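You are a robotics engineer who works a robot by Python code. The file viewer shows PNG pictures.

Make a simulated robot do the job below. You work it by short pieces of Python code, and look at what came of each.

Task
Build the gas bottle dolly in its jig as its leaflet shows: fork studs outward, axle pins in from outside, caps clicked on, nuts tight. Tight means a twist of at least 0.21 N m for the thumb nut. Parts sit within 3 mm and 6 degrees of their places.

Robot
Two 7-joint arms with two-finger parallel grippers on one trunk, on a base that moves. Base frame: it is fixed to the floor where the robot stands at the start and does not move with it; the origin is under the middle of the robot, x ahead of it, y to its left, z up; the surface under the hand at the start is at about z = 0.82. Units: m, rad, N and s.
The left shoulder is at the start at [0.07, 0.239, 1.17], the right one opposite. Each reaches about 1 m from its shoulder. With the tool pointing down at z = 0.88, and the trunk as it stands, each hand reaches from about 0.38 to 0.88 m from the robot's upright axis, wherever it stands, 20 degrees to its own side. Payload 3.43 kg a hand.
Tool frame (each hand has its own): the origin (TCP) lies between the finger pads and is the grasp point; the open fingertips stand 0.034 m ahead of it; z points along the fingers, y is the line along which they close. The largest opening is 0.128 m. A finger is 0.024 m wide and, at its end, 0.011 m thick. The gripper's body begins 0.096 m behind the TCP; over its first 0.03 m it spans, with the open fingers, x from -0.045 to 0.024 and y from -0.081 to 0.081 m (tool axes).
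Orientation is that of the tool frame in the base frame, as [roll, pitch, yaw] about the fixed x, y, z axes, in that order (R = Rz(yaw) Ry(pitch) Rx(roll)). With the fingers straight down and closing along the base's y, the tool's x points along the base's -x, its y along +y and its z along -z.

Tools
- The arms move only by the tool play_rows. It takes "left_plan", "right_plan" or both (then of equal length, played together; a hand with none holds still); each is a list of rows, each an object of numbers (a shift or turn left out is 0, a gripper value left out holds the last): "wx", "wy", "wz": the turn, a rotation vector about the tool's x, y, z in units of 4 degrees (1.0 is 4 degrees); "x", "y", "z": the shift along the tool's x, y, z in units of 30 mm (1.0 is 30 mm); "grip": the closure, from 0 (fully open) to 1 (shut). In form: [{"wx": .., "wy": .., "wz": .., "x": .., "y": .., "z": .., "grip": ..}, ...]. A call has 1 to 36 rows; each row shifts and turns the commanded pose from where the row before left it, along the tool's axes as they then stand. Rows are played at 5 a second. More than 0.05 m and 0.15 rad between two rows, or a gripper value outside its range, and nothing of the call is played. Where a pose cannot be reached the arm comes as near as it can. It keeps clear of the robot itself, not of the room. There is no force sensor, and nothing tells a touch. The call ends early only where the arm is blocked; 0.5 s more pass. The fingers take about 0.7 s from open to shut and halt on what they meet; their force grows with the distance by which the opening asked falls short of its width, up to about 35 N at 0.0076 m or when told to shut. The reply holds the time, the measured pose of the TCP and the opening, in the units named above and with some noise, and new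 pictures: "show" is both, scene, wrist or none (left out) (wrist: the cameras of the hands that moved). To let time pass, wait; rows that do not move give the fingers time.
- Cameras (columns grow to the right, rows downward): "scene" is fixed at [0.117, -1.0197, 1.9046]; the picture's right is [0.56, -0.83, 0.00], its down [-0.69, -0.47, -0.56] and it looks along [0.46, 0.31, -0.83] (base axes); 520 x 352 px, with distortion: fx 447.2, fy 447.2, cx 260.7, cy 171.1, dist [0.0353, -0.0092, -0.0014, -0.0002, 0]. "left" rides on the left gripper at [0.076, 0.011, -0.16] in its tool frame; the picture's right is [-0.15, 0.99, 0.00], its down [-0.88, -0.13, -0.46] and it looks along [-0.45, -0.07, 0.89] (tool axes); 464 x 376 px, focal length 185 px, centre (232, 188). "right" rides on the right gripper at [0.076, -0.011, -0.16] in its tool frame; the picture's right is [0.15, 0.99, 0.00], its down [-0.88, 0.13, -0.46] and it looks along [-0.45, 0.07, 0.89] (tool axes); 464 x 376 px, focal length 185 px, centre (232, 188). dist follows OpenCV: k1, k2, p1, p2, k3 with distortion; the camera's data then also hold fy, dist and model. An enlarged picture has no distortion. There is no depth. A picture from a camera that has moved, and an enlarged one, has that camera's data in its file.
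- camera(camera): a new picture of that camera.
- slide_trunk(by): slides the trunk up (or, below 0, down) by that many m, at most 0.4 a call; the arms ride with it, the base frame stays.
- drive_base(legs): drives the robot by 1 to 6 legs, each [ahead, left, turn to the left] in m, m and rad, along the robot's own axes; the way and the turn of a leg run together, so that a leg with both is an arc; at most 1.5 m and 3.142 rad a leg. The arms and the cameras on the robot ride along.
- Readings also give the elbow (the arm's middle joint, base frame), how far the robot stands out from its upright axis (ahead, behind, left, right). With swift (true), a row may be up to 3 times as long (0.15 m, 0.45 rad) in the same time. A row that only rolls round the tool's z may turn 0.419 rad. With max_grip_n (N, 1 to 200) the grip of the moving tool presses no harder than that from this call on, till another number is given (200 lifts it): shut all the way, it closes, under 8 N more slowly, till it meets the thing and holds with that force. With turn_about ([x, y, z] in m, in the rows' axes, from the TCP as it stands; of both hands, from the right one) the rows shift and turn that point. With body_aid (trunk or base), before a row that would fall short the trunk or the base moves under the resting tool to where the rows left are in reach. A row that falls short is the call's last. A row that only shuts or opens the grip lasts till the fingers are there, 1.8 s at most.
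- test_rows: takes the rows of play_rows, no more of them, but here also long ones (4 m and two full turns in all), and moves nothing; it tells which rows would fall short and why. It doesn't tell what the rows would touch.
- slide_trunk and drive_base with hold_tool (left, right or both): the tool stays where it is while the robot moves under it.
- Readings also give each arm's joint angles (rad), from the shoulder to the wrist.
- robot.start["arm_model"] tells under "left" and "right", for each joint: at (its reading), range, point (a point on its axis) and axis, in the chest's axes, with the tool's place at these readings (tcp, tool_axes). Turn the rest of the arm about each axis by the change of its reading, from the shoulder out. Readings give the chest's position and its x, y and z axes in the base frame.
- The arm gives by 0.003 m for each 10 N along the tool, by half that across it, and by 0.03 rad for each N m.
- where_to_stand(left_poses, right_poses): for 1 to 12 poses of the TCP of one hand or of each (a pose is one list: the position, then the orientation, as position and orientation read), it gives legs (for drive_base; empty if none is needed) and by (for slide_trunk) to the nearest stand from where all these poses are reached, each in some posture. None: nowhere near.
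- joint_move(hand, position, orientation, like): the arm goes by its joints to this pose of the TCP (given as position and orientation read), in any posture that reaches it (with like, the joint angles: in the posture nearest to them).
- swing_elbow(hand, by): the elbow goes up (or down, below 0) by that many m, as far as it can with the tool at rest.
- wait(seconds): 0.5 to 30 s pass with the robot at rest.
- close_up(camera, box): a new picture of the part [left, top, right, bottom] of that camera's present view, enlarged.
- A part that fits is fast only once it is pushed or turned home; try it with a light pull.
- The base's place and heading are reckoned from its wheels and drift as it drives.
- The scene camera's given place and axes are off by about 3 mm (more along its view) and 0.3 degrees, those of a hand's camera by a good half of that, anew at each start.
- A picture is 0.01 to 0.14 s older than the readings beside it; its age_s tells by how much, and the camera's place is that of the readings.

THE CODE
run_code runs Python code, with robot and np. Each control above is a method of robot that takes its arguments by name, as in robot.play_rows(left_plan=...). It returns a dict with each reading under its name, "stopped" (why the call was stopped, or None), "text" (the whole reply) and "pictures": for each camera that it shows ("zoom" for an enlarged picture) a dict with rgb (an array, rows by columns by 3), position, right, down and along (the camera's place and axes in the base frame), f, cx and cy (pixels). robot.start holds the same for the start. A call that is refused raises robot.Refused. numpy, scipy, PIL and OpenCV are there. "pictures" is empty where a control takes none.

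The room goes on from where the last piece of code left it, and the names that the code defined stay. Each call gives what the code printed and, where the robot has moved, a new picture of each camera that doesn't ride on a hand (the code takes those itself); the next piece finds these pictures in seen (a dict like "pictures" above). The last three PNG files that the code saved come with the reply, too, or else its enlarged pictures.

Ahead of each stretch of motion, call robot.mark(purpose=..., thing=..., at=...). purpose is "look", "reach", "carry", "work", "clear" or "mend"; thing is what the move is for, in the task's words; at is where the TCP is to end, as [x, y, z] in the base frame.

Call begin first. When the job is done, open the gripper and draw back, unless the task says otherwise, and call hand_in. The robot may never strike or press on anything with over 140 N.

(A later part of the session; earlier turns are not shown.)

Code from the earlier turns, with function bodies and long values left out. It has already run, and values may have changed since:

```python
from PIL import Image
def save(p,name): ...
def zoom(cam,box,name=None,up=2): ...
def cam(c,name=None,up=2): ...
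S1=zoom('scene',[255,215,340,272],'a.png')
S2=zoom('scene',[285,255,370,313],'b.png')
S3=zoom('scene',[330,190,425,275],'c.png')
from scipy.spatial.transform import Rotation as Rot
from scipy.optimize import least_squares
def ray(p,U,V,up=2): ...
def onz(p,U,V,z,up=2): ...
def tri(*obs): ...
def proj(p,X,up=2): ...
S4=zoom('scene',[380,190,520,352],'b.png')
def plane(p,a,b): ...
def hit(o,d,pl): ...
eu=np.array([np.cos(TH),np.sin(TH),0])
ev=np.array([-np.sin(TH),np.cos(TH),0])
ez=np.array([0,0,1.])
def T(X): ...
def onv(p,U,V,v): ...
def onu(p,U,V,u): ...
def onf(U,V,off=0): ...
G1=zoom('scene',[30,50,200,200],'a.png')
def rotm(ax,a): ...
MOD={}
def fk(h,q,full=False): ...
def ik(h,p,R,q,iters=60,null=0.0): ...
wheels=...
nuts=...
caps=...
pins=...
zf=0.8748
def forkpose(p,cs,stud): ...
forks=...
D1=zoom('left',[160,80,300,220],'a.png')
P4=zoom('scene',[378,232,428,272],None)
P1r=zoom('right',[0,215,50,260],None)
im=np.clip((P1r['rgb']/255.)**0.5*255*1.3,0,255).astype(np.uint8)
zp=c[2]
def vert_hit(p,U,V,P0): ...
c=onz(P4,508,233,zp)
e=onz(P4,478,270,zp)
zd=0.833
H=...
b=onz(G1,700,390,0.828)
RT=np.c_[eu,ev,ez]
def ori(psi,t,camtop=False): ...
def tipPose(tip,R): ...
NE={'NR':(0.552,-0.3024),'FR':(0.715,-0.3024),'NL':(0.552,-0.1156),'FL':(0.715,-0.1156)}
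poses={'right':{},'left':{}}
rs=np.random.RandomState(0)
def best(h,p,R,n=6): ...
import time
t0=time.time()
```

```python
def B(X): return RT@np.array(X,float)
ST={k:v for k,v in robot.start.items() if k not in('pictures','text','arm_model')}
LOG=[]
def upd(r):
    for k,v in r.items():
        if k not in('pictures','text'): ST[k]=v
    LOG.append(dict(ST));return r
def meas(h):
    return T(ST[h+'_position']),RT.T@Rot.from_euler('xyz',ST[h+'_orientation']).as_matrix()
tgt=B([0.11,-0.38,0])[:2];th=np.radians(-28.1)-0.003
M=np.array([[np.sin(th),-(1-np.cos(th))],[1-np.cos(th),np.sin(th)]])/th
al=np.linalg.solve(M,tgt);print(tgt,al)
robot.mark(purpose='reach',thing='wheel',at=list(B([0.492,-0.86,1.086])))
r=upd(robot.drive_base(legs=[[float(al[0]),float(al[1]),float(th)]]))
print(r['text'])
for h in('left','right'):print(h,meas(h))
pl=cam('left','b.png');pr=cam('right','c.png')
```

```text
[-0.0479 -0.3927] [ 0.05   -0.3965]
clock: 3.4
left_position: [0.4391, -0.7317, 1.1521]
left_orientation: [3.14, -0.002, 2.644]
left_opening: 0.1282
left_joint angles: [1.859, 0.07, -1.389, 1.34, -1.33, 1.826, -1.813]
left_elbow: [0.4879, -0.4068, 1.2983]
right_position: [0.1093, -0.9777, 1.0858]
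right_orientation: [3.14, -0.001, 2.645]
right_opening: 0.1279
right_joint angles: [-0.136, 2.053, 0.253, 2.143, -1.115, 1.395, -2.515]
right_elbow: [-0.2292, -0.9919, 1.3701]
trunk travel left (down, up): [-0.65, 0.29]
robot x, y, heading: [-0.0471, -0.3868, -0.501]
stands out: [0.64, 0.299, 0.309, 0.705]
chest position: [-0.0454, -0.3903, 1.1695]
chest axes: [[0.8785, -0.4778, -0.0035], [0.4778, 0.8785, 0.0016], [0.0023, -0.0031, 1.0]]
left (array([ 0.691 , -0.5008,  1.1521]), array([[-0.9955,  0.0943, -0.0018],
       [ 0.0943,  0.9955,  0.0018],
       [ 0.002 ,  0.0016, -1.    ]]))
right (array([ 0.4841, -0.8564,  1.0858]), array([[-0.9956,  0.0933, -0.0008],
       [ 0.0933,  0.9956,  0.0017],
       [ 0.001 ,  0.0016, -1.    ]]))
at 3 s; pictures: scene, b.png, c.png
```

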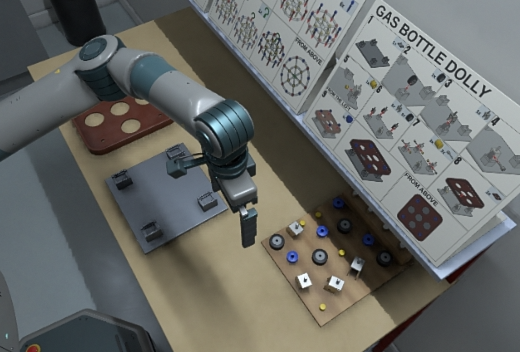

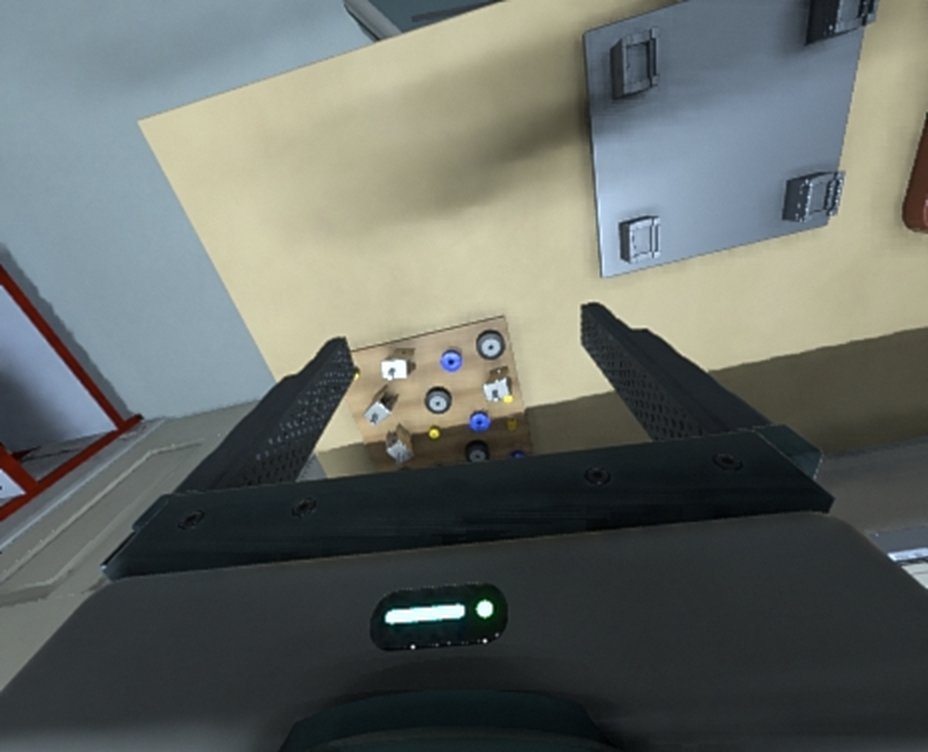

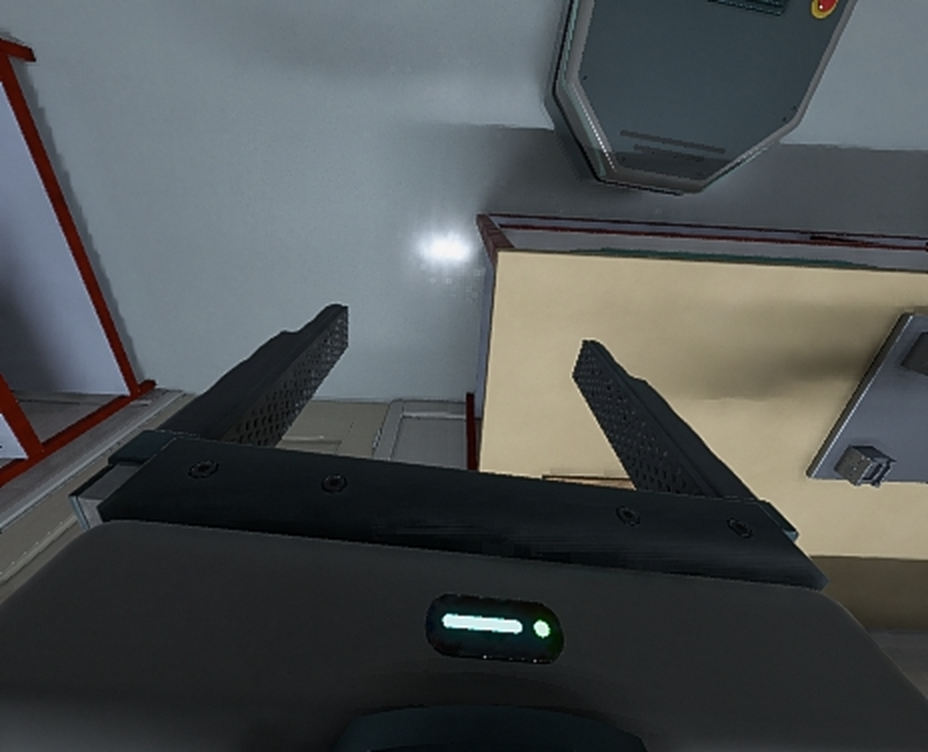

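```python
G4=zoom('scene',[150,90,280,255],'a.png');L3=zoom('left',[175,150,275,235],'b.png');L4=zoom('left',[280,0,440,145],'c.png')
print({k:v for k,v in pl.items() if k!='rgb'});print({k:v for k,v in pr.items() if k!='rgb'})
for h,p in(('left',pl),('right',pr)):
    pp,R=meas(h);print(h,R.T@(T(p['position'])-pp),R.T@T(p['right']),R.T@T(p['down']),R.T@T(p['along']))
```

```text
{'position': array([ 0.3775, -0.6862,  1.3123]), 'right': array([0.6017, 0.7988, 0.0015]), 'down': array([ 0.7108, -0.5364,  0.455 ]), 'along': array([ 0.3643, -0.2727, -0.8905]), 'f': 185.1, 'cx': 232.0, 'cy': 188.0, 'age_s': 0.033}
{'position': array([ 0.0369, -0.9529,  1.2452]), 'right': array([0.3432, 0.9393, 0.0015]), 'down': array([ 0.8368, -0.3065,  0.4539]), 'along': array([ 0.4267, -0.1545, -0.8911]), 'f': 185.1, 'cx': 232.0, 'cy': 188.0, 'age_s': 0.031}
left [ 0.0762  0.0108 -0.16  ] [-0.1475  0.9891 -0.0002] [-0.8797 -0.1314 -0.457 ] [-0.4521 -0.0672  0.8895]
right [ 0.0756 -0.0124 -0.1593] [0.1458 0.9894 0.0002] [-0.8813  0.1299 -0.4546] [-0.4497  0.066   0.8908]
at 3 s; pictures: a.png, b.png, c.png
```

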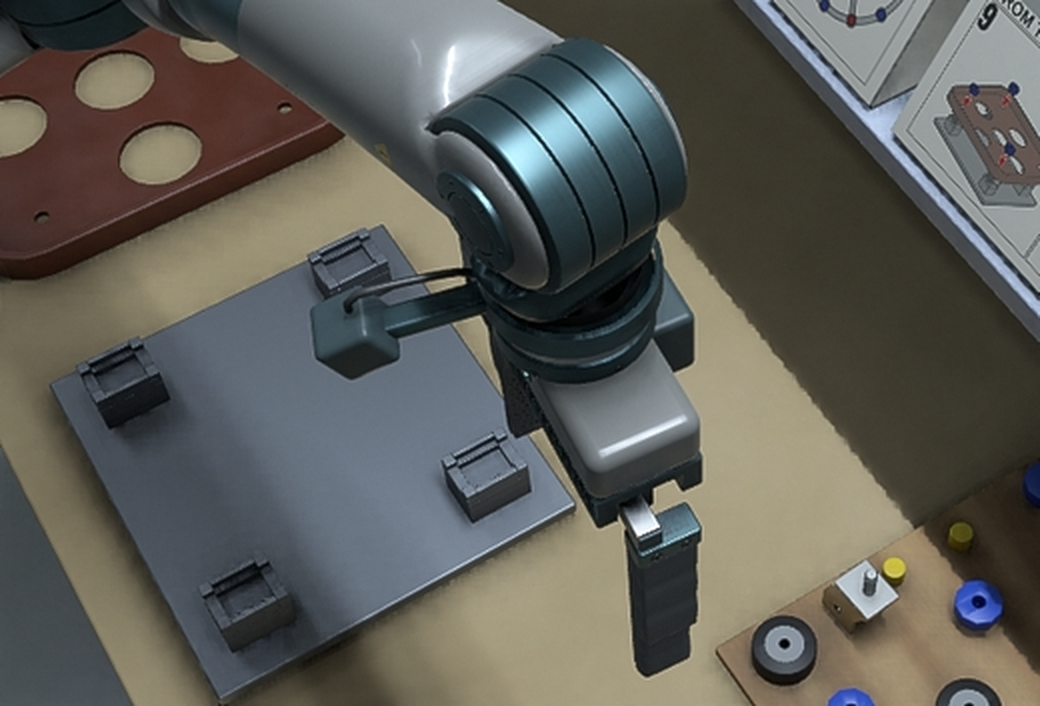

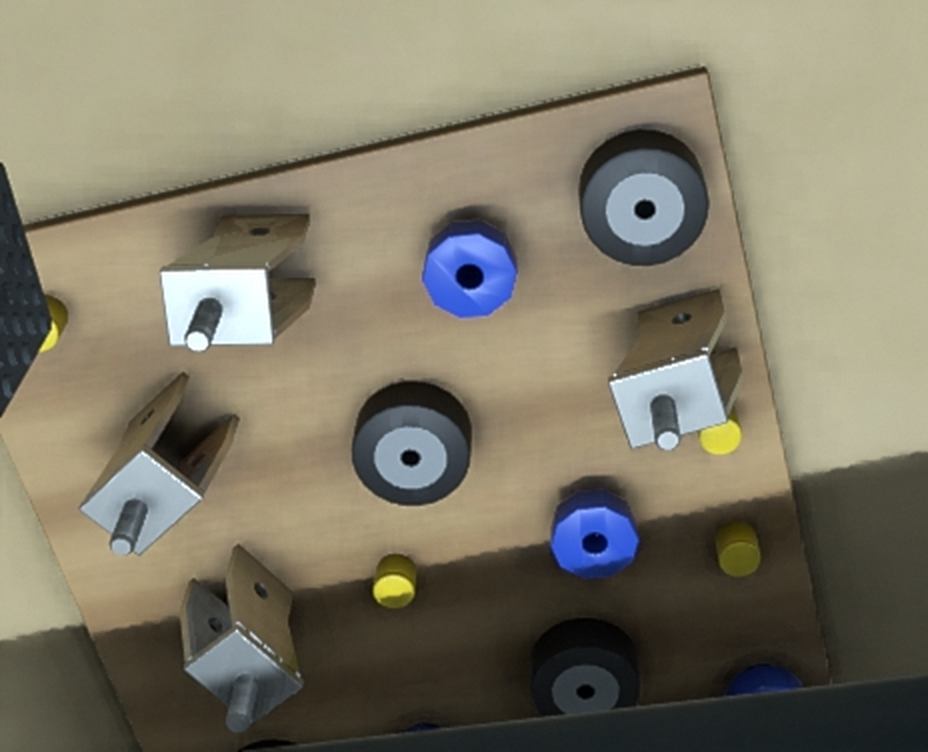

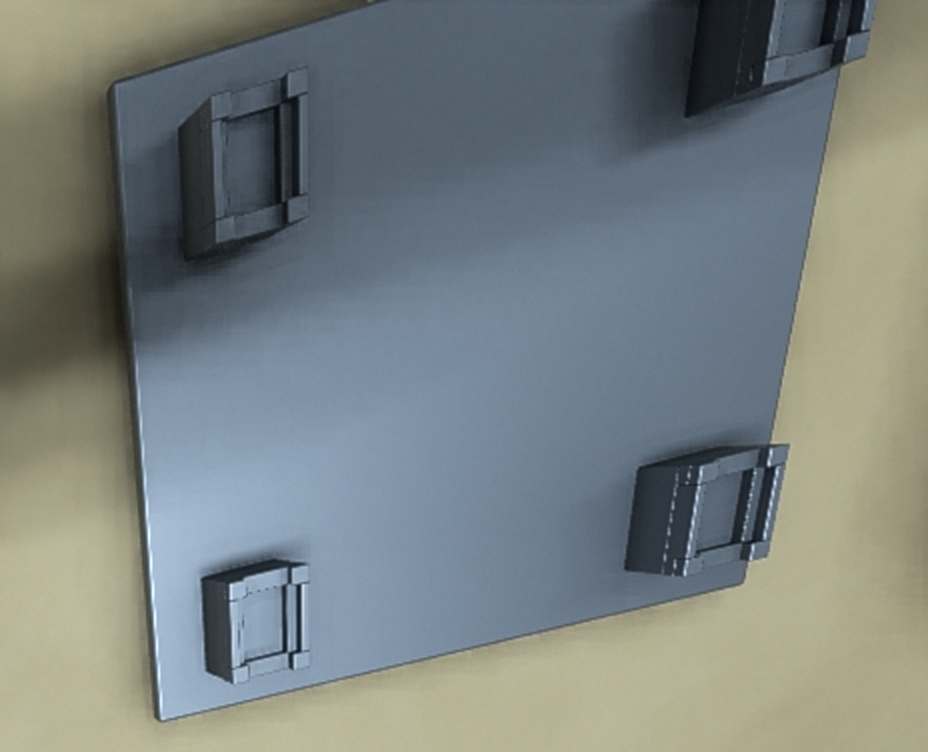

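```python
from scipy.spatial import ConvexHull
from scipy.ndimage import gaussian_filter,map_coordinates
from PIL import ImageDraw
class Cvx:
    def __init__(s,V,edges=True,skip=None):
        V=np.array(V,float);h=ConvexHull(V);s.V=V
        eq=[];idx=[]
        for e in h.equations:
            for j,f in enumerate(eq):
                if np.abs(f-e).max()<1e-6: idx.append(j);break
            else: eq.append(e);idx.append(len(eq)-1)
        s.eq=np.array(eq);E={}
        for t,f in zip(h.simplices,idx):
            for a,b in((0,1),(1,2),(0,2)): E.setdefault(tuple(sorted((t[a],t[b]))),[]).append(f)
        s.E=[(V[a],V[b],s.eq[f[0],:3],s.eq[f[1],:3]) for (a,b),f in E.items() if f[0]!=f[1]] if edges else []
        if skip: s.E=[e for e in s.E if not skip(e[0],e[1])]
def box(x0,x1,y0,y1,z0,z1,**k): return Cvx([[x,y,z] for x in(x0,x1) for y in(y0,y1) for z in(z0,z1)],**k)
def ring(r,z,n=32,c=(0,0),ph=0): a=np.arange(n)*2*np.pi/n+ph;return np.c_[c[0]+r*np.cos(a),c[1]+r*np.sin(a),np.full(n,z)]
def cyl(r,z0,z1,n=32,c=(0,0),**k): return Cvx(np.r_[ring(r,z0,n,c),ring(r,z1,n,c)],**k)
def loop(P,nrm): return [(P[i],P[(i+1)%len(P)],np.array(nrm,float)) for i in range(len(P))]
def mk_nest():
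    a,b,A,Bv,w=0.0145,0.0095,0.0215,0.0164,0.0134
    pr=[box(-A,A,-Bv,Bv,-0.0335,-0.0112,skip=lambda p,q:p[2]>-0.02 and q[2]>-0.02)]
    low=lambda z:(lambda p,q:abs(p[2]-z)<1e-6 and abs(q[2]-z)<1e-6 and (min(abs(p[0]),abs(q[0]))>A-1e-6 and p[0]*q[0]>0 or min(abs(p[1]),abs(q[1]))>Bv-1e-6 and p[1]*q[1]>0))
    for s in(1,-1):
        pr+=[box(s*a,s*A,-b,b,-0.0112,-0.0056,skip=low(-0.0112)),box(-a,a,s*b,s*w,-0.0112,-0.0056),box(-a,a,s*w,s*Bv,-0.0112,0,skip=low(-0.0112))]
        for t in(1,-1): pr.append(box(s*a,s*A,t*b,t*Bv,-0.0112,0,skip=low(-0.0112)))
    return dict(pr=pr,ln=[])
def mk_wheel(r=0.0197,w=0.0175):
    return dict(pr=[cyl(r,-w/2,w/2)],ln=sum([loop(ring(rr,s*w/2,24),(0,0,s)) for s in(1,-1) for rr in(0.0119,0.0035)],[]))
def mk_fork(W=0.0255,H=0.0413,hz=0.0138):
    h=W/2;pr=[box(-0.0055,0.026,-h,h,H-0.003,H),cyl(0.004,H,H+0.0205,20,(0.012,0))];ln=[]
    for s in(1,-1):
        ys=(s*h,s*(h-0.003))
        prof=[(-0.014,0),(0.014,0),(0.014,0.016),(0.024,H-0.003),(-0.0055,H-0.003),(-0.014,0.022)]
        pr.append(Cvx([[x,y,z] for x,z in [(-0.014,0),(0.014,0),(0.014,0.016),(-0.014,0.022)] for y in ys],skip=lambda p,q:p[2]>0.01 and q[2]>0.01))
        pr.append(Cvx([[x,y,z] for x,z in [(0.014,0.016),(0.024,H-0.003),(-0.0055,H-0.003),(-0.014,0.022)] for y in ys],skip=lambda p,q:(p[2]<0.03)==(q[2]<0.03)))
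        P=ring(0.0034,0,16);ln+=loop(np.c_[P[:,0],np.full(16,s*h),hz+P[:,1]],(0,s,0))
    return dict(pr=pr,ln=ln)
def mk_cap(r=0.0072,L=0.0125): return dict(pr=[cyl(r,-L,0)],ln=[])
def mk_pin(r=0.0072,L=0.0115,Ls=0.0): return dict(pr=[cyl(r,0,L)]+([cyl(0.003,-Ls,0,20)] if Ls else []),ln=[])
MD={'nest':mk_nest(),'wheel':mk_wheel(),'fork':mk_fork(),'cap':mk_cap(),'head':mk_pin()}
def blocked(prims,P,C):
    D=C-P;out=np.zeros(len(P),bool)
    for c in prims:
        n=c.eq[:,:3];num=-(P@n.T+c.eq[:,3]+1e-4);den=D@n.T
        with np.errstate(divide='ignore',invalid='ignore'): t=num/den
        t0=np.where(den<0,t,-np.inf).max(1);t1=np.where(den>0,t,np.inf).min(1)
        out|=(np.maximum(t0,0)<np.minimum(t1,1))
    return out
def samples(m,C,step=0.0008):
    P=[];D=[]
    def add(a,b):
        L=np.linalg.norm(b-a);n=max(1,int(L/step))
        for t in (np.arange(n)+0.5)/n:P.append(a+t*(b-a));D.append((b-a)/L)
    for c in m['pr']:
        for a,b,n1,n2 in c.E:
            v=C-a;f1,f2=n1@v>0,n2@v>0
            if f1!=f2 or (f1 and f2 and n1@n2<0.85):add(a,b)
    for a,b,n in m['ln']:
        v=C-a
        if n@v/np.linalg.norm(v)>0.15:add(a,b)
    P=np.array(P);D=np.array(D);k=~blocked(m['pr'],P,C);return P[k],D[k]
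# cameras in the table frame, with corrections
CAL={'left':np.zeros(6),'right':np.zeros(6),'scene':np.zeros(6)}
def rv(w): return Rot.from_rotvec(w).as_matrix()
def orth(R): u,_,v=np.linalg.svd(R);return u@v
def mount(h):
    s=1 if h=='left' else -1;y=np.radians(8.44)*s;t=np.radians(27)
    M=rotm(ez,y)@np.array([[0,-np.cos(t),-np.sin(t)],[1,0,0],[0,-np.sin(t),np.cos(t)]])
    return M,np.array([0.076,0.0113*s,-0.16])
def wrap(p,c):
    p=dict(p);p['cam']=c;p['C0']=T(p['position']);p['R0']=orth(RT.T@np.c_[p['right'],p['down'],p['along']]);p['shot']=(c,ST['clock']);return p
def campose(p,cal=None):
    c=(CAL if cal is None else cal)[p['cam']];return p['C0']+p['R0']@c[:3],p['R0']@rv(c[3:])
def toolof(p):
    M,m=mount(p['cam']);R=p['R0']@M.T;return p['C0']-R@m,R
def pj(p,X,CR=None):
    C,R=campose(p) if CR is None else CR;Y=(np.atleast_2d(X)-C)@R
    return np.c_[Y[:,0]/Y[:,2]*p['f']+p['cx'],Y[:,1]/Y[:,2]*p['f']+p['cy']]
def rayT(p,U,V,up=2):
    C,R=campose(p);d=R@[(U/up-p['cx'])/p['f'],(V/up-p['cy'])/p['f'],1];return C,d/np.linalg.norm(d)
def onzT(p,U,V,z,up=2): o,d=rayT(p,U,V,up);return o+d*(z-o[2])/d[2]
def triT(*obs):
    A=np.zeros((3,3));b=np.zeros(3);rs=[rayT(*o) for o in obs]
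    for o,d in rs: M=np.eye(3)-np.outer(d,d);A+=M;b+=M@o
    X=np.linalg.solve(A,b);return X,np.array([np.linalg.norm(np.cross(X-o,d)) for o,d in rs])
def look(c,X,half=0.035):
    """enlarged picture round a table-frame point"""
    p=wrap(robot.camera(camera=c)['pictures'][c],c);H,W=p['rgb'].shape[:2]
    u=pj(p,X)[0] if c!='scene' else None
    C,R=campose(p);Y=(np.array(X)-C)@R
    if c=='scene':
        u=proj(p,B(p['C0']+p['R0']@Y),1)[0]
    r=max(half*p['f']/Y[2],12);rx=r*W/H
    u=[np.clip(u[0],rx,W-rx),np.clip(u[1],r,H-r)]
    return wrap(robot.close_up(camera=c,box=[float(max(0,u[0]-rx)),float(max(0,u[1]-r)),float(min(W,u[0]+rx)),float(min(H,u[1]+r))])['pictures']['zoom'],c)
def prep(p):
    if 'g' not in p:
        im=np.sqrt(p['rgb'].astype(float)+4)*16
        p['g']=[(gaussian_filter(im[...,k],1.1,order=(0,1)),gaussian_filter(im[...,k],1.1,order=(1,0))) for k in range(3)]
    return p['g']
def resp(p,U,N):
    g=prep(p);co=[U[...,1]-0.5,U[...,0]-0.5];s=0
    for gx,gy in g: s=s+(map_coordinates(gx,co,order=1)*N[...,0]+map_coordinates(gy,co,order=1)*N[...,1])**2
    return np.sqrt(s/3)
def fingers(w):
    out=[]
    for s in(1,-1):
        out.append(Cvx([[x,s*y,z] for x in(-0.0128,0.0128) for y,z in[(w/2+0.0003,0.0348),(w/2+0.012,0.0348),(w/2+0.0003,-0.096),(w/2+0.024,-0.096),(w/2+0.018,0.01)]],edges=False))
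    out.append(box(-0.045,0.026,-0.085,0.085,-0.15,-0.094,edges=False));return out
def visible(p,m,pose,occ=()):
    X,R=pose;C,_=campose(p);P,D=samples(m,R.T@(C-X));W=P@R.T+X;k=np.ones(len(P),bool)
    for prims,(Xo,Ro) in occ: k&=~blocked(prims,(W-Xo)@Ro,Ro.T@(C-Xo))
    U=pj(p,W);U2=pj(p,W+D@R.T*1e-4);t=U2-U;t/=np.linalg.norm(t,axis=1)[:,None]+1e-12;N=np.c_[-t[:,1],t[:,0]]
    H_,W_=p['rgb'].shape[:2];k&=(U[:,0]>3)&(U[:,0]<W_-3)&(U[:,1]>3)&(U[:,1]<H_-3)
    return P[k],U[k],N[k]
def coarse(p,U,N,rad):
    best=(-1,None);st=max(1,rad//16);sub=slice(None,None,max(1,len(U)//150));U=U[sub];N=N[sub]
    g=np.arange(-rad,rad+1,st);G=np.array(np.meshgrid(g,g)).reshape(2,-1).T
    sc=np.sqrt(resp(p,U[None]+G[:,None],N[None])).mean(1);return G[sc.argmax()]
def match(p,P,U,N,rad,thr=1.2):
    s=np.arange(-rad,rad+0.01,0.25);Rr=resp(p,U[:,None]+s[None,:,None]*N[:,None],N[:,None])
    j=(Rr*np.exp(-0.5*(s/(rad*0.9))**2)).argmax(1);i=np.arange(len(U))
    for _ in range(4):
        jp=np.clip(j+1,0,len(s)-1);jm=np.clip(j-1,0,len(s)-1)
        j=np.where(Rr[i,jp]>Rr[i,j],jp,np.where(Rr[i,jm]>Rr[i,j],jm,j))
    k=(Rr[i,j]>thr)&(j>0)&(j<len(s)-1)
    return P[k],(U+s[j][:,None]*N)[k],N[k]
def fit(pics,m,pose,sig=(0.01,)*3+(1e-5,1e-5,0.1),occ=None,crs=0,rads=(6,4,2.5),frame=None,quiet=False):
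    """fit a model's pose in pictures; sig: prior on shift and turn along the axes of frame"""
    X0,R0=np.array(pose[0],float),pose[1];F=np.eye(3) if frame is None else frame;sig=np.array(sig)
    ps=lambda x:(X0+F@(x[:3]*sig[:3]),rv(F@(x[3:]*sig[3:]))@R0);x=np.zeros(6)
    for it,rad in enumerate(rads):
        ob=[]
        for p in pics:
            o=occ(p) if callable(occ) else (occ or ())
            P,U,N=visible(p,m,ps(x),o)
            if len(P)<5: continue
            if it==0 and crs:U=U+coarse(p,U,N,crs)
            ob.append((p,)+match(p,P,U,N,rad))
        def res(x):
            X,R=ps(x);return np.concatenate([((pj(p,P@R.T+X)-Q)*N).sum(1) for p,P,Q,N in ob])
        def f(x):
            r=res(x);sc=max(1,rad/3);return np.r_[np.sign(r)*np.sqrt(np.log1p((r/sc)**2))*0.3,x]
        if it==0 and crs: x=least_squares(lambda x:np.r_[res(x)*0.1,x],x).x
        x=least_squares(f,x).x
    r=res(x)
    if not quiet: print('  fit n',[len(o[1]) for o in ob],'med px %.2f'%np.median(np.abs(r)))
    return ps(x),ob
def show(items,name,up=1.5,gam=0.8,cols=None):
    """items: list of (picture, [(model,pose),...], occluders)"""
    ims=[]
    for it in items:
        p=it[0];im=Image.fromarray((255*(p['rgb']/255.)**gam).astype(np.uint8));im=im.resize((int(im.width*up),int(im.height*up)),Image.LANCZOS);d=ImageDraw.Draw(im)
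        for m,pose in (it[1] if len(it)>1 else []):
            o=it[2] if len(it)>2 else ();o=o(p) if callable(o) else o
            for u in visible(p,m,pose,o)[1]*up: d.rectangle([u[0]-0.9,u[1]-0.9,u[0]+0.1,u[1]+0.1],fill=(255,0,0))
        ims.append(im)
    cols=cols or min(2,len(ims));w=max(i.width for i in ims);h=max(i.height for i in ims);rows=-(-len(ims)//cols)
    o=Image.new('RGB',(w*cols,h*rows))
    for i,im in enumerate(ims):o.paste(im,(w*(i%cols),h*(i//cols)))
    o.save(name)
def Rz(deg): return rotm(ez,np.radians(deg))
OBJ={k:('nest',(np.array([*NE[k],0.874]),np.eye(3))) for k in NE}
for k,v in wheels.items():OBJ[k]=('wheel',(v-[0,0,0.00875],np.eye(3)))
for k,v in caps.items():OBJ[k]=('cap',(v.copy(),np.eye(3)))
for k,v in pins.items():OBJ[k]=('head',(np.array([v[0],v[1],0.8775]),np.eye(3)))
for k,v in forks.items():OBJ[k]=('fork',(np.array([*(v[0]-Rz(v[1])@[0.01025,0,0])[:2],0.8335]),Rz(v[1])))
SP={};its=[]
for k in ['NR','FR','NL','FL','w1','f2']:
    t,pose=OBJ[k];p=look('scene',pose[0]+[0,0,0.03 if t=='fork' else -0.005],0.035);SP[k]=p
    ps,ob=fit([p],MD[t],pose,sig=(0.01,0.01,1e-5,1e-5,1e-5,0.05),crs=16);print(k,ps[0],np.degrees(Rot.from_matrix(ps[1]).as_euler('xyz')))
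    its.append((p,[(MD[t],ps)]))
show(its,'a.png',up=1.2)
```

```text
fit n [882] med px 0.71
NR [ 0.5516 -0.3025  0.874 ] [ 0.     -0.      0.1251]
  fit n [866] med px 0.70
FR [ 0.7158 -0.3025  0.874 ] [0.     0.     0.1338]
  fit n [810] med px 0.79
NL [ 0.5513 -0.1136  0.874 ] [0.     0.     0.2208]
  fit n [759] med px 0.70
FL [ 0.7154 -0.1136  0.874 ] [0.     0.     0.1679]
  fit n [281] med px 0.44
w1 [ 0.8107 -0.4983  0.8428] [-0.      0.      0.4023]
  fit n [355] med px 0.74
f2 [ 0.8039 -0.6189  0.8335] [  -0.        0.     -103.1495]
at 3 s; pictures: a.png
```

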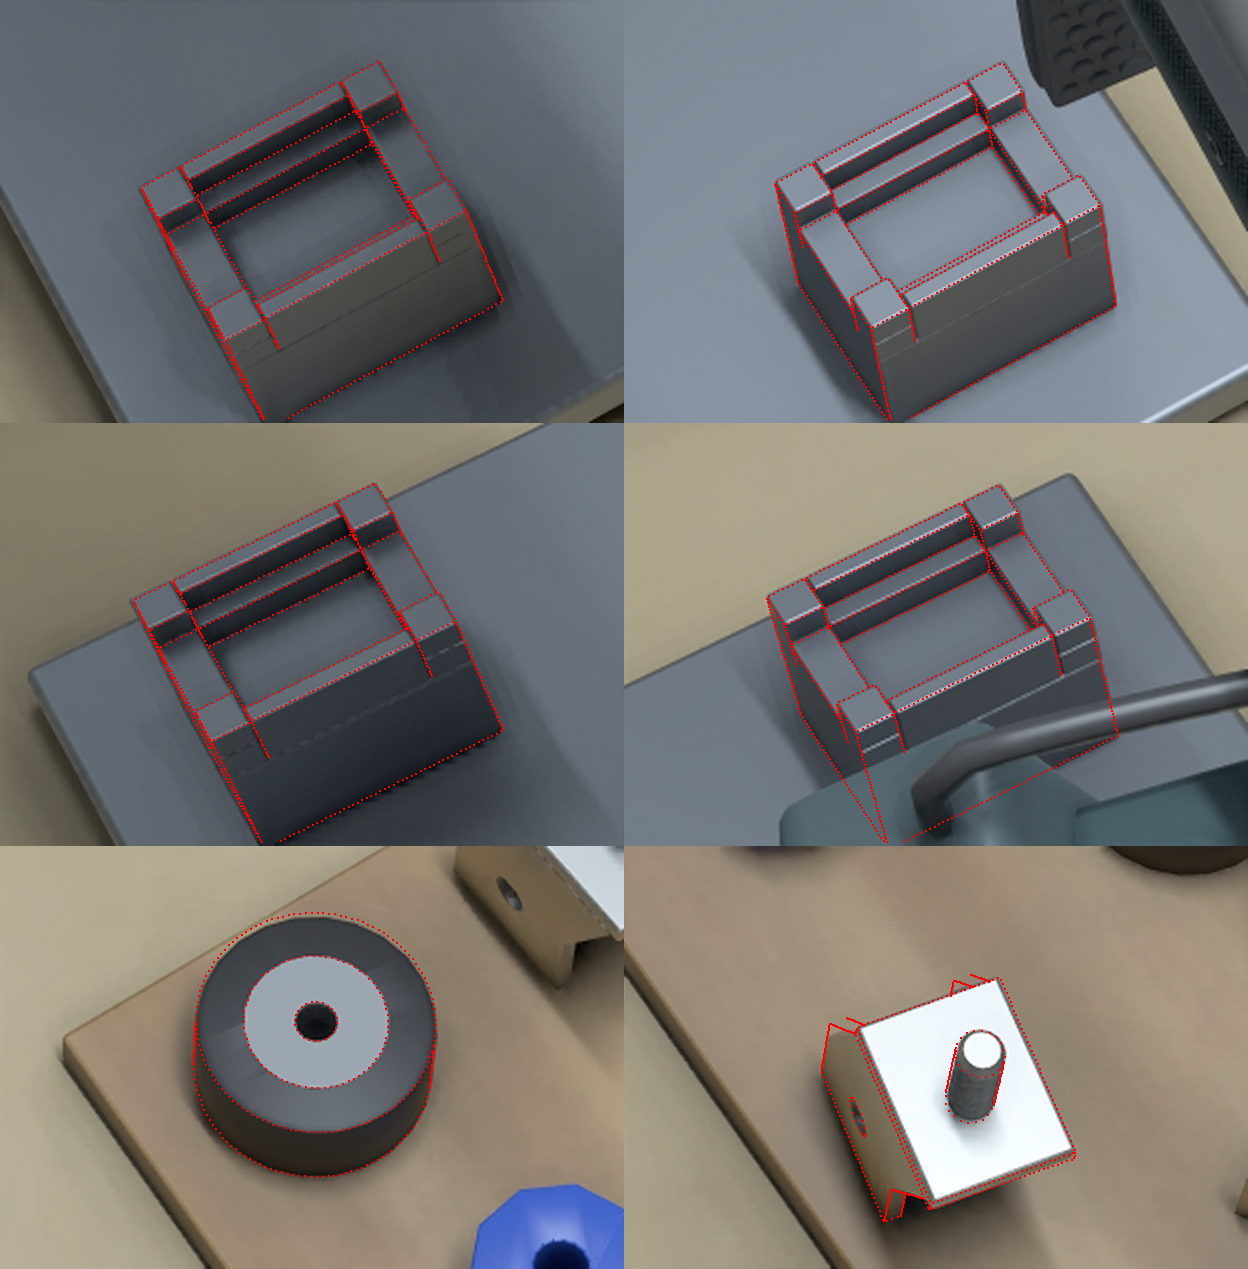

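```python
def mk_wheel(r=0.0197,w=0.0175,ch=0.0009):
    return dict(pr=[Cvx(np.r_[ring(r,-w/2+ch),ring(r,w/2-ch),ring(0.0119,-w/2),ring(0.0119,w/2)])],ln=sum([loop(ring(rr,s*(w/2+1e-4),24),(0,0,s)) for s in(1,-1) for rr in(0.0118,0.0034)],[]))
def mk_fork(W=0.0252,H=0.0413,hz=0.0138,k=0.0165,xb=-0.0055,xf=0.0257,xt=0.024,t=0.003,a=0.014,sx=0.012,sh=0.0205,sr=0.0038):
    h=W/2;pr=[box(xb,xf,-h,h,H-0.003,H),cyl(sr,H,H+sh,20,(sx,0))];ln=[]
    for s in(1,-1):
        ys=(s*h,s*(h-t))
        pr.append(Cvx([[x,y,z] for x,z in [(-a,0),(a,0),(a,k),(-a,k)] for y in ys],skip=lambda p,q:p[2]>0.01 and q[2]>0.01))
        pr.append(Cvx([[x,y,z] for x,z in [(a,k),(xt,H-0.003),(xb,H-0.003),(-a,k)] for y in ys],skip=lambda p,q:(p[2]<0.03)==(q[2]<0.03)))
        P=ring(0.0034,0,16);ln+=loop(np.c_[P[:,0],np.full(16,s*h),hz+P[:,1]],(0,s,0))
    return dict(pr=pr,ln=ln)
MD['wheel']=mk_wheel();MD['fork']=mk_fork()
OBS=[]   # (picture, name, P, Q, N)
def handocc(p):
    if p['cam']=='scene': return []
    return [(fingers(p.get('w',0.128)),toolof(p))]
_look=look
def look(c,X,half=0.035):
    p=_look(c,X,half)
    if c!='scene':p['w']=ST[c+'_opening']
    return p
def centre(k):
    t,(X,R)=OBJ[k];return X+R@{'fork':[0.005,0,0.03],'nest':[0,0,-0.012],'cap':[0,0,-0.006],'head':[0,0,0.006]}.get(t,[0,0,0])
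HALF={'fork':0.042,'nest':0.036,'wheel':0.03,'cap':0.018,'head':0.018,'nut':0.025}
def survey(c,names,crs=20,name=None,add=True,up=0.75,cols=3,extra=(),minn=40):
    its=[];out=[]
    for k in names:
        t,pose=OBJ[k];p=look(c,centre(k),HALF[t])
        oc=handocc(p)+[(MD[OBJ[j][0]]['pr'],OBJ[j][1]) for j in OBJ if j!=k and np.linalg.norm(OBJ[j][1][0]-pose[0])<0.1]+list(extra)
        n0=len(visible(p,MD[t],pose,oc)[0])
        if n0<minn: print(k,'hidden',n0);continue
        ps,ob=fit([p],MD[t],pose,sig=(0.01,0.01,0.002,0.003,0.003,0.02 if t in('fork','nest') else 1e-5),crs=crs,occ=oc,frame=np.eye(3),quiet=True)
        _,P,Q,N=ob[0];r=((pj(p,P@ps[1].T+ps[0])-Q)*N).sum(1);kk=np.abs(r)<2
        print(c,k,'shift mm',np.round((ps[0]-pose[0])*1e3,1),'n',kk.sum(),'/',n0,'med %.2f'%np.median(np.abs(r)))
        q={a:b for a,b in p.items() if a not in('g','rgb')};sub=np.flatnonzero(kk)[::max(1,kk.sum()//120)]
        out.append((q,k,P[sub],Q[sub],N[sub]));its.append((p,[(MD[t],ps)],oc))
    if add:OBS.extend(out)
    if name and its:show(its,name,up=up,cols=cols)
    return out
JIG=np.array([0.6335,-0.208,0.874,0.003,0.082,0.0944])
def nestpose(J,k):
    R=rotm(ez,J[3]);return J[:3]+R@[J[4]*(1 if k[0]=='F' else -1),J[5]*(1 if k[1]=='L' else -1),0],R
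SHOT={}
def BA(sp=0.0003,sr=0.0007,verbose=True):
    global JIG
    shots=sorted({o[0]['shot'] for o in OBS if o[0]['cam']!='scene'});names=sorted({o[1] for o in OBS if o[1] not in NE});types=sorted({OBJ0[n][0] for n in names})
    x0=np.concatenate([CAL['left'],CAL['right'],CAL['scene'],JIG,np.zeros(len(types)+3*len(names))]+[SHOT.get(s,np.zeros(6)) for s in shots])
    i_t=24;i_n=i_t+len(types);i_s=i_n+3*len(names)
    def un(x):
        cal={'left':x[:6],'right':x[6:12],'scene':x[12:18]};ps={k:nestpose(x[18:24],k) for k in NE}
        for i,n in enumerate(names):
            t,(X,R)=OBJ0[n];d=x[i_n+3*i:i_n+3*i+3];ps[n]=(X+[d[0],d[1],x[i_t+types.index(t)]],rotm(ez,d[2])@R)
        return cal,ps
    def one(x,cal,ps,o):
        p,k,P,Q,N=o;C,R=campose(p,cal)
        if p['cam']!='scene':
            j=i_s+6*shots.index(p['shot']);d=x[j:j+6];C=C+d[:3];R=rv(d[3:])@R
        W=P@ps[k][1].T+ps[k][0];return ((pj(p,W,(C,R))-Q)*N).sum(1)*np.linalg.norm(W[0]-C)/p['f']
    def f(x):
        cal,ps=un(x);r=[one(x,cal,ps,o)/(0.00012*np.sqrt(len(o[2])/3)) for o in OBS]
        r+=[cal['left']/([0.002]*3+[0.003]*3),cal['right']/([0.002]*3+[0.003]*3),cal['scene']/([0.02]*3+[0.015]*3),x[i_t:i_n]/0.01,x[i_n:i_s]/np.tile([0.05,0.05,0.1],len(names)),x[i_s:]/np.tile([sp]*3+[sr]*3,len(shots))]
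        return np.concatenate(r)
    s=least_squares(f,x0,x_scale=1e-3,max_nfev=12);x=s.x;cal,ps=un(x)
    for c in cal:CAL[c]=cal[c].copy()
    JIG=x[18:24].copy()
    for k in ps:
        if k in OBJ and k not in MOVED:OBJ[k]=(OBJ[k][0],ps[k])
    for i,sh in enumerate(shots):SHOT[sh]=x[i_s+6*i:i_s+6*i+6].copy()
    sd=np.sqrt(np.diag(np.linalg.inv(s.jac.T@s.jac)))
    if verbose:
        for i,c in enumerate(('left','right','scene')):print(c,np.round(CAL[c]*1e3,2),'sd',np.round(sd[6*i:6*i+6]*1e3,1))
        print('jig',JIG,'sd',np.round(sd[18:24]*1e3,2),'dz',dict(zip(types,np.round(x[i_t:i_n]*1e3,1))))
        for sh in shots[-6:]:print(sh,np.round(SHOT[sh]*1e3,2))
        e=[(round(float(np.median(np.abs(one(x,cal,ps,o))))*1e3,2),o[0]['shot'],o[1]) for o in OBS];print('worst',sorted(e)[::-1][:4],'cost',s.cost)
OBJ0=dict(OBJ);MOVED=set()
survey('scene',['NR','FR','NL','w1','w2','w3','w4','f1','f2','f3','f4','c1','c2','c3','c4'],crs=10,name='a.png',up=0.5,cols=5)
survey('left',['NR','FR','FL','w1','w2','w3','f1','f2','f3','f4','c2','c3'],crs=48,name='b.png',up=0.6,cols=4)
survey('right',['FR'],crs=48,name='c.png')
```

```text
scene NR shift mm [-0.5 -1.6  2.6] n 846 / 959 med 0.65
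scene FR shift mm [ 0.3 -1.7  2.7] n 856 / 930 med 0.58
scene NL shift mm [-1.  -0.1  2.8] n 754 / 919 med 0.68
scene w1 shift mm [-0.3 -0.8  1. ] n 258 / 322 med 0.54
scene w2 shift mm [-0.5 -0.8  1.5] n 260 / 322 med 0.53
scene w3 shift mm [-0.3 -0.7  0.6] n 261 / 326 med 0.85
scene w4 shift mm [-1.  -0.7  1.7] n 269 / 326 med 0.72
scene f1 shift mm [ 0.6  0.3 -0.9] n 450 / 500 med 0.68
scene f2 shift mm [ 0.3  0.2 -0.7] n 375 / 500 med 0.72
scene f3 shift mm [ 0.5  0.  -0.8] n 487 / 528 med 0.62
scene f4 shift mm [-0.2 -0.   0.9] n 475 / 523 med 0.45
scene c1 shift mm [ 0.1 -0.3 -0.3] n 62 / 71 med 0.93
scene c2 shift mm [ 0.3 -0.2 -0.3] n 71 / 78 med 0.49
scene c3 shift mm [ 0.2 -0.2 -0.3] n 73 / 78 med 0.73
scene c4 shift mm [ 0.4 -0.2 -0.3] n 69 / 78 med 0.85
left NR shift mm [ 3.   5.1 -0.9] n 833 / 927 med 0.50
left FR shift mm [3.5 4.5 0. ] n 856 / 937 med 0.61
left FL shift mm [3.9 4.2 0.4] n 821 / 889 med 0.58
left w1 shift mm [ 1.5  4.7 -0.5] n 269 / 322 med 0.50
left w2 shift mm [ 0.9  4.8 -0.2] n 272 / 326 med 0.54
w3 hidden 37
left f1 shift mm [ 2.9  4.6 -2.5] n 521 / 600 med 0.51
left f2 shift mm [ 1.8  4.7 -2.6] n 463 / 611 med 0.60
left f3 shift mm [0.6 5.8 0.2] n 564 / 632 med 0.51
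left f4 shift mm [ 1.3  4.9 -1.1] n 413 / 454 med 0.45
left c2 shift mm [ 1.7  4.2 -0.4] n 71 / 78 med 0.46
left c3 shift mm [ 1.1  4.8 -0.6] n 77 / 78 med 0.64
right FR shift mm [-0.5 -1.3 -2.5] n 777 / 840 med 0.52
at 3 s; pictures: a.png, b.png, c.png
```

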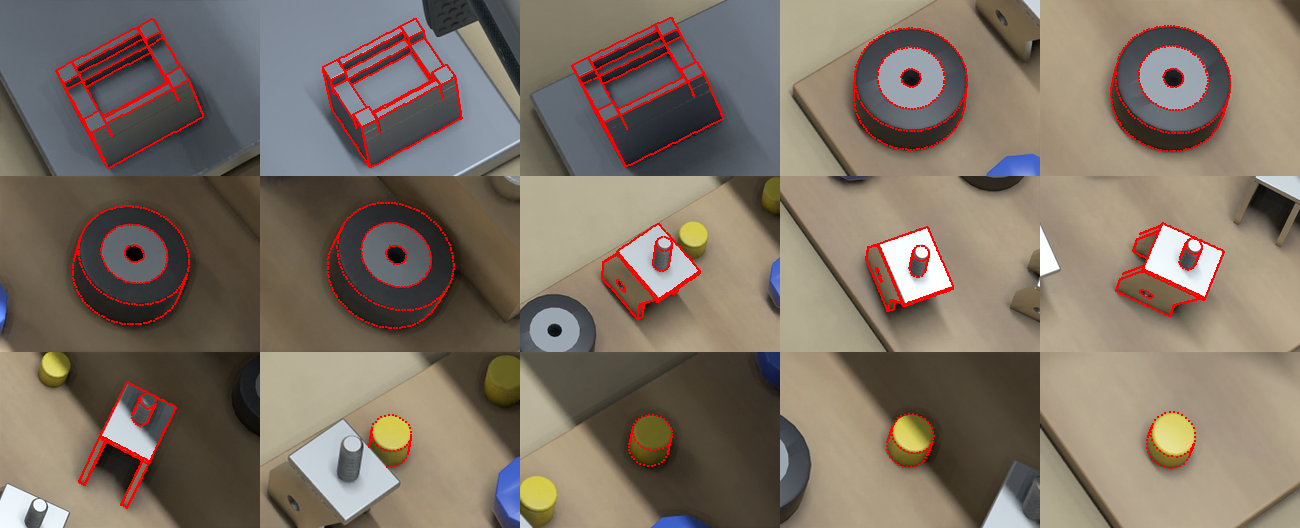

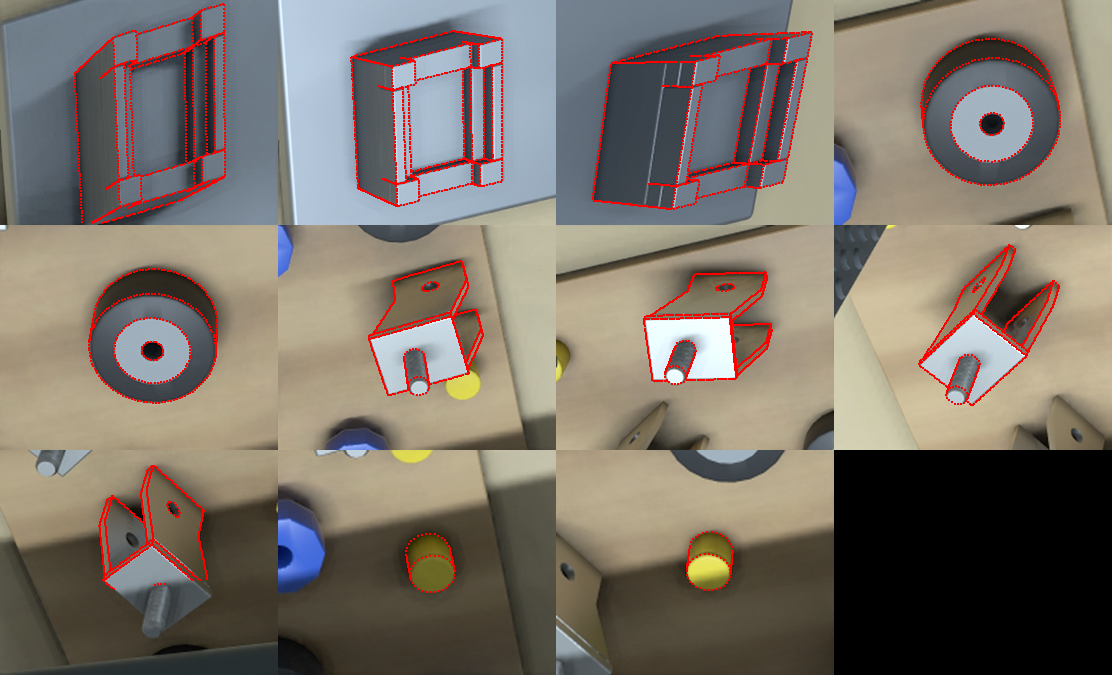

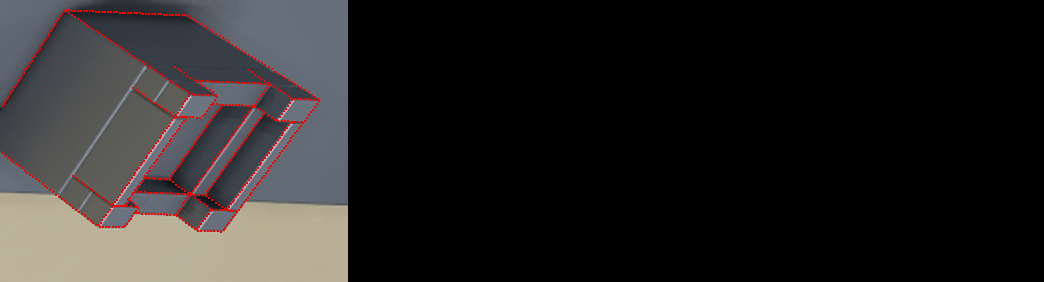

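```python
BA()
from scipy.spatial.transform import Slerp
from scipy.ndimage import uniform_filter1d
def O(phi,tau): return ori(phi,tau)
def angs(R):
    y=R[:,1];phi=np.degrees(np.arctan2(-y[0],y[1]));a=np.array([np.cos(np.radians(phi)),np.sin(np.radians(phi)),0])
    return np.round([phi,np.degrees(np.arctan2(R[:,2]@a,-R[2,2])),np.degrees(np.arcsin(y[2]))],2)
def tcp(h): return toolof(wrap(robot.camera(camera=h)['pictures'][h],h))
def tip(h): p,R=tcp(h);return p+0.034*R[:,2],R
GRIP={'left':0.0,'right':0.0}
def gw(w): return float(np.clip(1-w/0.128,0,1))
def dense(h,wps,start=None,blend=0.6):
    """waypoints (tip, R, opening or None[, speed share]) -> dense smooth path in row units"""
    p0,R0=start or tip(h);P=[p0];Rs=[R0];G=[GRIP[h]];S=[0.0]
    for w in wps:
        p,R=np.array(w[0],float),w[1];sp=w[3] if len(w)>3 else 1
        d=max(np.linalg.norm((p-0.034*R[:,2])-(P[-1]-0.034*Rs[-1][:,2]))/0.044,Rot.from_matrix(R@Rs[-1].T).magnitude()/0.135,0.02)/sp
        P.append(p);Rs.append(R);G.append(G[-1] if len(w)<3 or w[2] is None else gw(w[2]));S.append(S[-1]+d)
    S=np.array(S);ds=0.05;pad=int(2*blend/ds)+2
    s=np.clip(np.arange(-pad,int(S[-1]/ds)+pad+2)*ds,0,S[-1])
    X=np.array([np.interp(s,S,c) for c in np.array(P).T]).T;g=np.interp(s,S,G);Q=Slerp(S,Rot.from_matrix(Rs))(s).as_quat()
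    for i in range(1,len(Q)):
        if Q[i]@Q[i-1]<0:Q[i]*=-1
    n=2*int(blend/ds)+1
    for _ in range(2):X=uniform_filter1d(X,n,axis=0,mode='nearest');Q=uniform_filter1d(Q,n,axis=0,mode='nearest')
    return X,Q,g,(len(s)-1)*ds
def rows_of(D,n):
    X,Q,g,L=D;t=np.linspace(0,len(X)-1,n+1);i=np.arange(len(X))
    Xs=np.array([np.interp(t,i,c) for c in X.T]).T;Rm=Rot.from_quat(np.array([np.interp(t,i,c) for c in Q.T]).T).as_matrix();gs=np.interp(t,i,g)
    Pt=Xs-0.034*Rm[:,:,2];out=[]
    for k in range(n):
        d=Rm[k].T@(Pt[k+1]-Pt[k])/0.03;w=np.degrees(Rot.from_matrix(Rm[k].T@Rm[k+1]).as_rotvec())/4
        out.append(dict(x=float(d[0]),y=float(d[1]),z=float(d[2]),wx=float(w[0]),wy=float(w[1]),wz=float(w[2]),grip=float(np.clip(gs[k+1],0,1))))
    return out
def plan(left=None,right=None,blend=0.6,nmin=1):
    D={h:dense(h,w,blend=blend) for h,w in(('left',left),('right',right)) if w}
    n=max(nmin,int(np.ceil(max(d[3] for d in D.values())-blend)));
    while True:
        pl={h+'_plan':rows_of(d,n) for h,d in D.items()}
        if all(np.linalg.norm([r['x'],r['y'],r['z']])*0.03<0.049 and np.radians(np.linalg.norm([r['wx'],r['wy'],r['wz']])*4)<0.148 for v in pl.values() for r in v):return pl
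        n+=1
def test(pl):
    n=len(next(iter(pl.values())))
    if n>36:
        def merge(rows):
            out=[]
            for i in range(0,len(rows),2):
                R=np.eye(3);p=np.zeros(3)
                for r in rows[i:i+2]:p=p+R@[r['x'],r['y'],r['z']];R=R@rv(np.radians([r['wx'],r['wy'],r['wz']])*4)
                w=np.degrees(Rot.from_matrix(R).as_rotvec())/4;out.append(dict(x=float(p[0]),y=float(p[1]),z=float(p[2]),wx=float(w[0]),wy=float(w[1]),wz=float(w[2])))
            return out
        pl={k:merge(v) for k,v in pl.items()}
    r=robot.test_rows(**pl);print('test',n,'rows:',r['text']);return r
def status(hs=('left','right')):
    for h in hs:
        p,R=tip(h);print(h,'tip',p,angs(R),'open',ST[h+'_opening'],'q',np.round(ST[h+'_joint angles'],2),'elb',np.round(T(ST[h+'_elbow']),2))
def play(pl,quiet=False,**kw):
    n=len(next(iter(pl.values())))
    for i in range(0,n,36):
        r=upd(robot.play_rows(**{k:v[i:i+36] for k,v in pl.items()},**kw))
        for k,v in pl.items():GRIP[k[:-5]]=v[min(i+36,n)-1].get('grip',GRIP[k[:-5]])
        if r['stopped'] or not r['text'].startswith('clock'):print('!!',r['stopped'],r['text'].split('clock')[0]);
        if r['stopped']:break
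    if not quiet:status([k[:-5] for k in pl])
    return r
def mark(purpose,thing,tipX,R):robot.mark(purpose=purpose,thing=thing,at=[float(a) for a in B(np.array(tipX)-0.034*R[:,2])])
status()
for k in('w1','f3'):print(k,OBJ[k][1][0],np.degrees(Rot.from_matrix(OBJ[k][1][1]).as_euler('xyz')))
Rw=O(-10,45);w1=OBJ['w1'][1][0]
pre=w1-0.065*Rw[:,2]+[0,0,0.005]
Rf=O(-59,0);pre_f=np.array([0.74,-0.70,0.97])
pl_=plan(left=[(pre+[-0.03,0,0.05],O(-10,35),0.07),(pre,Rw,0.056)],right=[(pre_f,O(-50,0),0.06)])
r=test(pl_);print(r.keys())
```

```text
left [-2.59 -0.72  0.45  1.02 -0.46 -1.71] sd [1.6 1.6 1.6 1.2 1.6 2.3]
right [ 2.21  1.52 -0.3   0.21 -0.23  0.85] sd [1.6 1.6 1.6 2.3 2.2 2.3]
scene [-9.   -1.81  6.26 -1.29  6.85  0.61] sd [2.3 2.2 1.8 1.4 1.8 2.2]
jig [ 0.6351 -0.2064  0.8716 -0.0015  0.0819  0.0937] sd [1.79 1.64 1.62 2.61 0.09 0.12] dz {'cap': np.float64(-1.8), 'fork': np.float64(-1.3), 'wheel': np.float64(-1.6)}
('left', 3.4) [-0.02 -0.05 -0.02 -0.05  0.07  0.07]
('right', 3.4) [ 0.02  0.05  0.02  0.01  0.01 -0.05]
worst [(0.2, ('left', 3.4), 'FL'), (0.19, ('scene', 3.4), 'f1'), (0.19, ('right', 3.4), 'FR'), (0.17, ('scene', 3.4), 'f2')] cost 111.79564117215044
left tip [ 0.6913 -0.5013  1.1184] [-5.45  0.08  0.08] open 0.1282 q [ 1.86  0.07 -1.39  1.34 -1.33  1.83 -1.81] elb [ 0.61 -0.18  1.3 ]
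right tip [ 0.4845 -0.8577  1.0512] [-5.41 -0.02  0.08] open 0.1279 q [-0.14  2.05  0.25  2.14 -1.12  1.4  -2.52] elb [ 0.18 -1.    1.37]
w1 [ 0.8104 -0.4961  0.8411] [0.     0.     0.2618]
f3 [ 0.8559 -0.6628  0.8322] [  0.       0.     -59.2645]
test 10 rows: every row is in reach
dict_keys(['stopped', 'text', 'every row is in reach', 'pictures'])
at 3 s; pictures: scene
```

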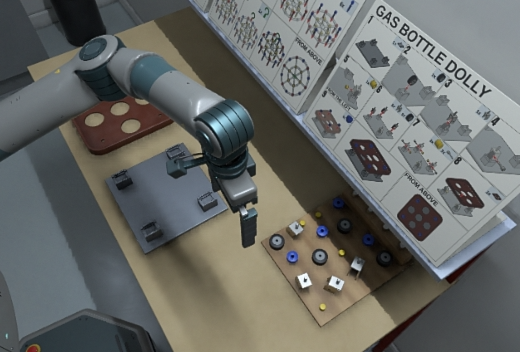

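```python
mark('reach','wheel',pre,Rw)
r=play(pl_)
print('wanted',pre,pre_f)
survey('left',['w1','w2','f1','f2','c1','c3'],crs=48,name='a.png',up=0.6,cols=3)
survey('right',['w1','w2','f1','f2','f3','f4','c3','c4','w4'],crs=48,name='b.png',up=0.6,cols=4)
BA()
pl=cam('left','c.png')
```

```text
left tip [ 0.7629 -0.4869  0.8935] [-9.8  44.75 -0.04] open 0.0559 q [ 1.66  0.18 -1.9   1.95 -2.4   1.42 -1.26] elb [ 0.63 -0.14  1.2 ]
right tip [ 0.7388 -0.6975  0.9725] [-50.     0.11   0.05] open 0.0602 q [-1.02  2.55  0.86  1.58 -1.1   1.22 -1.62] elb [ 0.46 -0.87  1.35]
wanted [ 0.7651 -0.4881  0.8921] [ 0.74 -0.7   0.97]
left w1 shift mm [-1.2  1.3 -2.2] n 254 / 322 med 0.53
w2 hidden 27
left f1 shift mm [ 0.8  1.  -3.6] n 505 / 559 med 0.50
left f2 shift mm [ 1.6  0.3 -4.2] n 522 / 597 med 0.50
c1 hidden 4
c3 hidden 0
right w1 shift mm [5.2 2.7 0.9] n 265 / 322 med 0.79
right w2 shift mm [4.8 2.9 1.8] n 267 / 322 med 0.55
right f1 shift mm [5.5 3.3 0.2] n 461 / 488 med 0.61
right f2 shift mm [ 7.   3.1 -2.8] n 465 / 555 med 0.82
right f3 shift mm [ 6.4  2.7 -0.4] n 323 / 344 med 0.40
right f4 shift mm [5.5 3.3 0.6] n 433 / 457 med 0.46
right c3 shift mm [ 6.3  3.4 -0.5] n 75 / 77 med 0.56
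right c4 shift mm [6.1 2.9 0.1] n 30 / 46 med 0.40
right w4 shift mm [5.1 3.8 1. ] n 88 / 104 med 0.46
left [-3.23  2.64  3.39  0.55  1.14 -4.51] sd [1.1 0.7 0.7 1.1 1.2 1.2]
right [-0.76  1.84  1.47 -2.15 -0.59  1.38] sd [0.9 0.8 0.8 1.  1.1 1.4]
scene [-2.9  -1.6   7.76 -0.57  4.66 -2.34] sd [1.4 1.6 0.9 1.2 1.3 1.2]
jig [ 0.6384 -0.2077  0.8704  0.002   0.0819  0.0938] sd [0.9  1.09 0.8  1.46 0.08 0.1 ] dz {'cap': np.float64(-2.9), 'fork': np.float64(-2.5), 'wheel': np.float64(-2.6)}
('left', 3.4) [ 0.    0.03 -0.02  0.06  0.16  0.28]
('left', 6.8) [ 0.05 -0.13  0.04 -0.07 -0.12 -0.09]
('right', 3.4) [ 0.13  0.17  0.15  0.59 -0.39 -0.08]
('right', 6.8) [-0.18 -0.08 -0.16 -0.22  0.6  -0.01]
worst [(0.23, ('right', 3.4), 'FR'), (0.22, ('right', 6.8), 'f2'), (0.21, ('left', 3.4), 'FL'), (0.19, ('scene', 3.4), 'f1')] cost 174.50674144323062
at 7 s; pictures: scene, a.png, b.png, c.png
```

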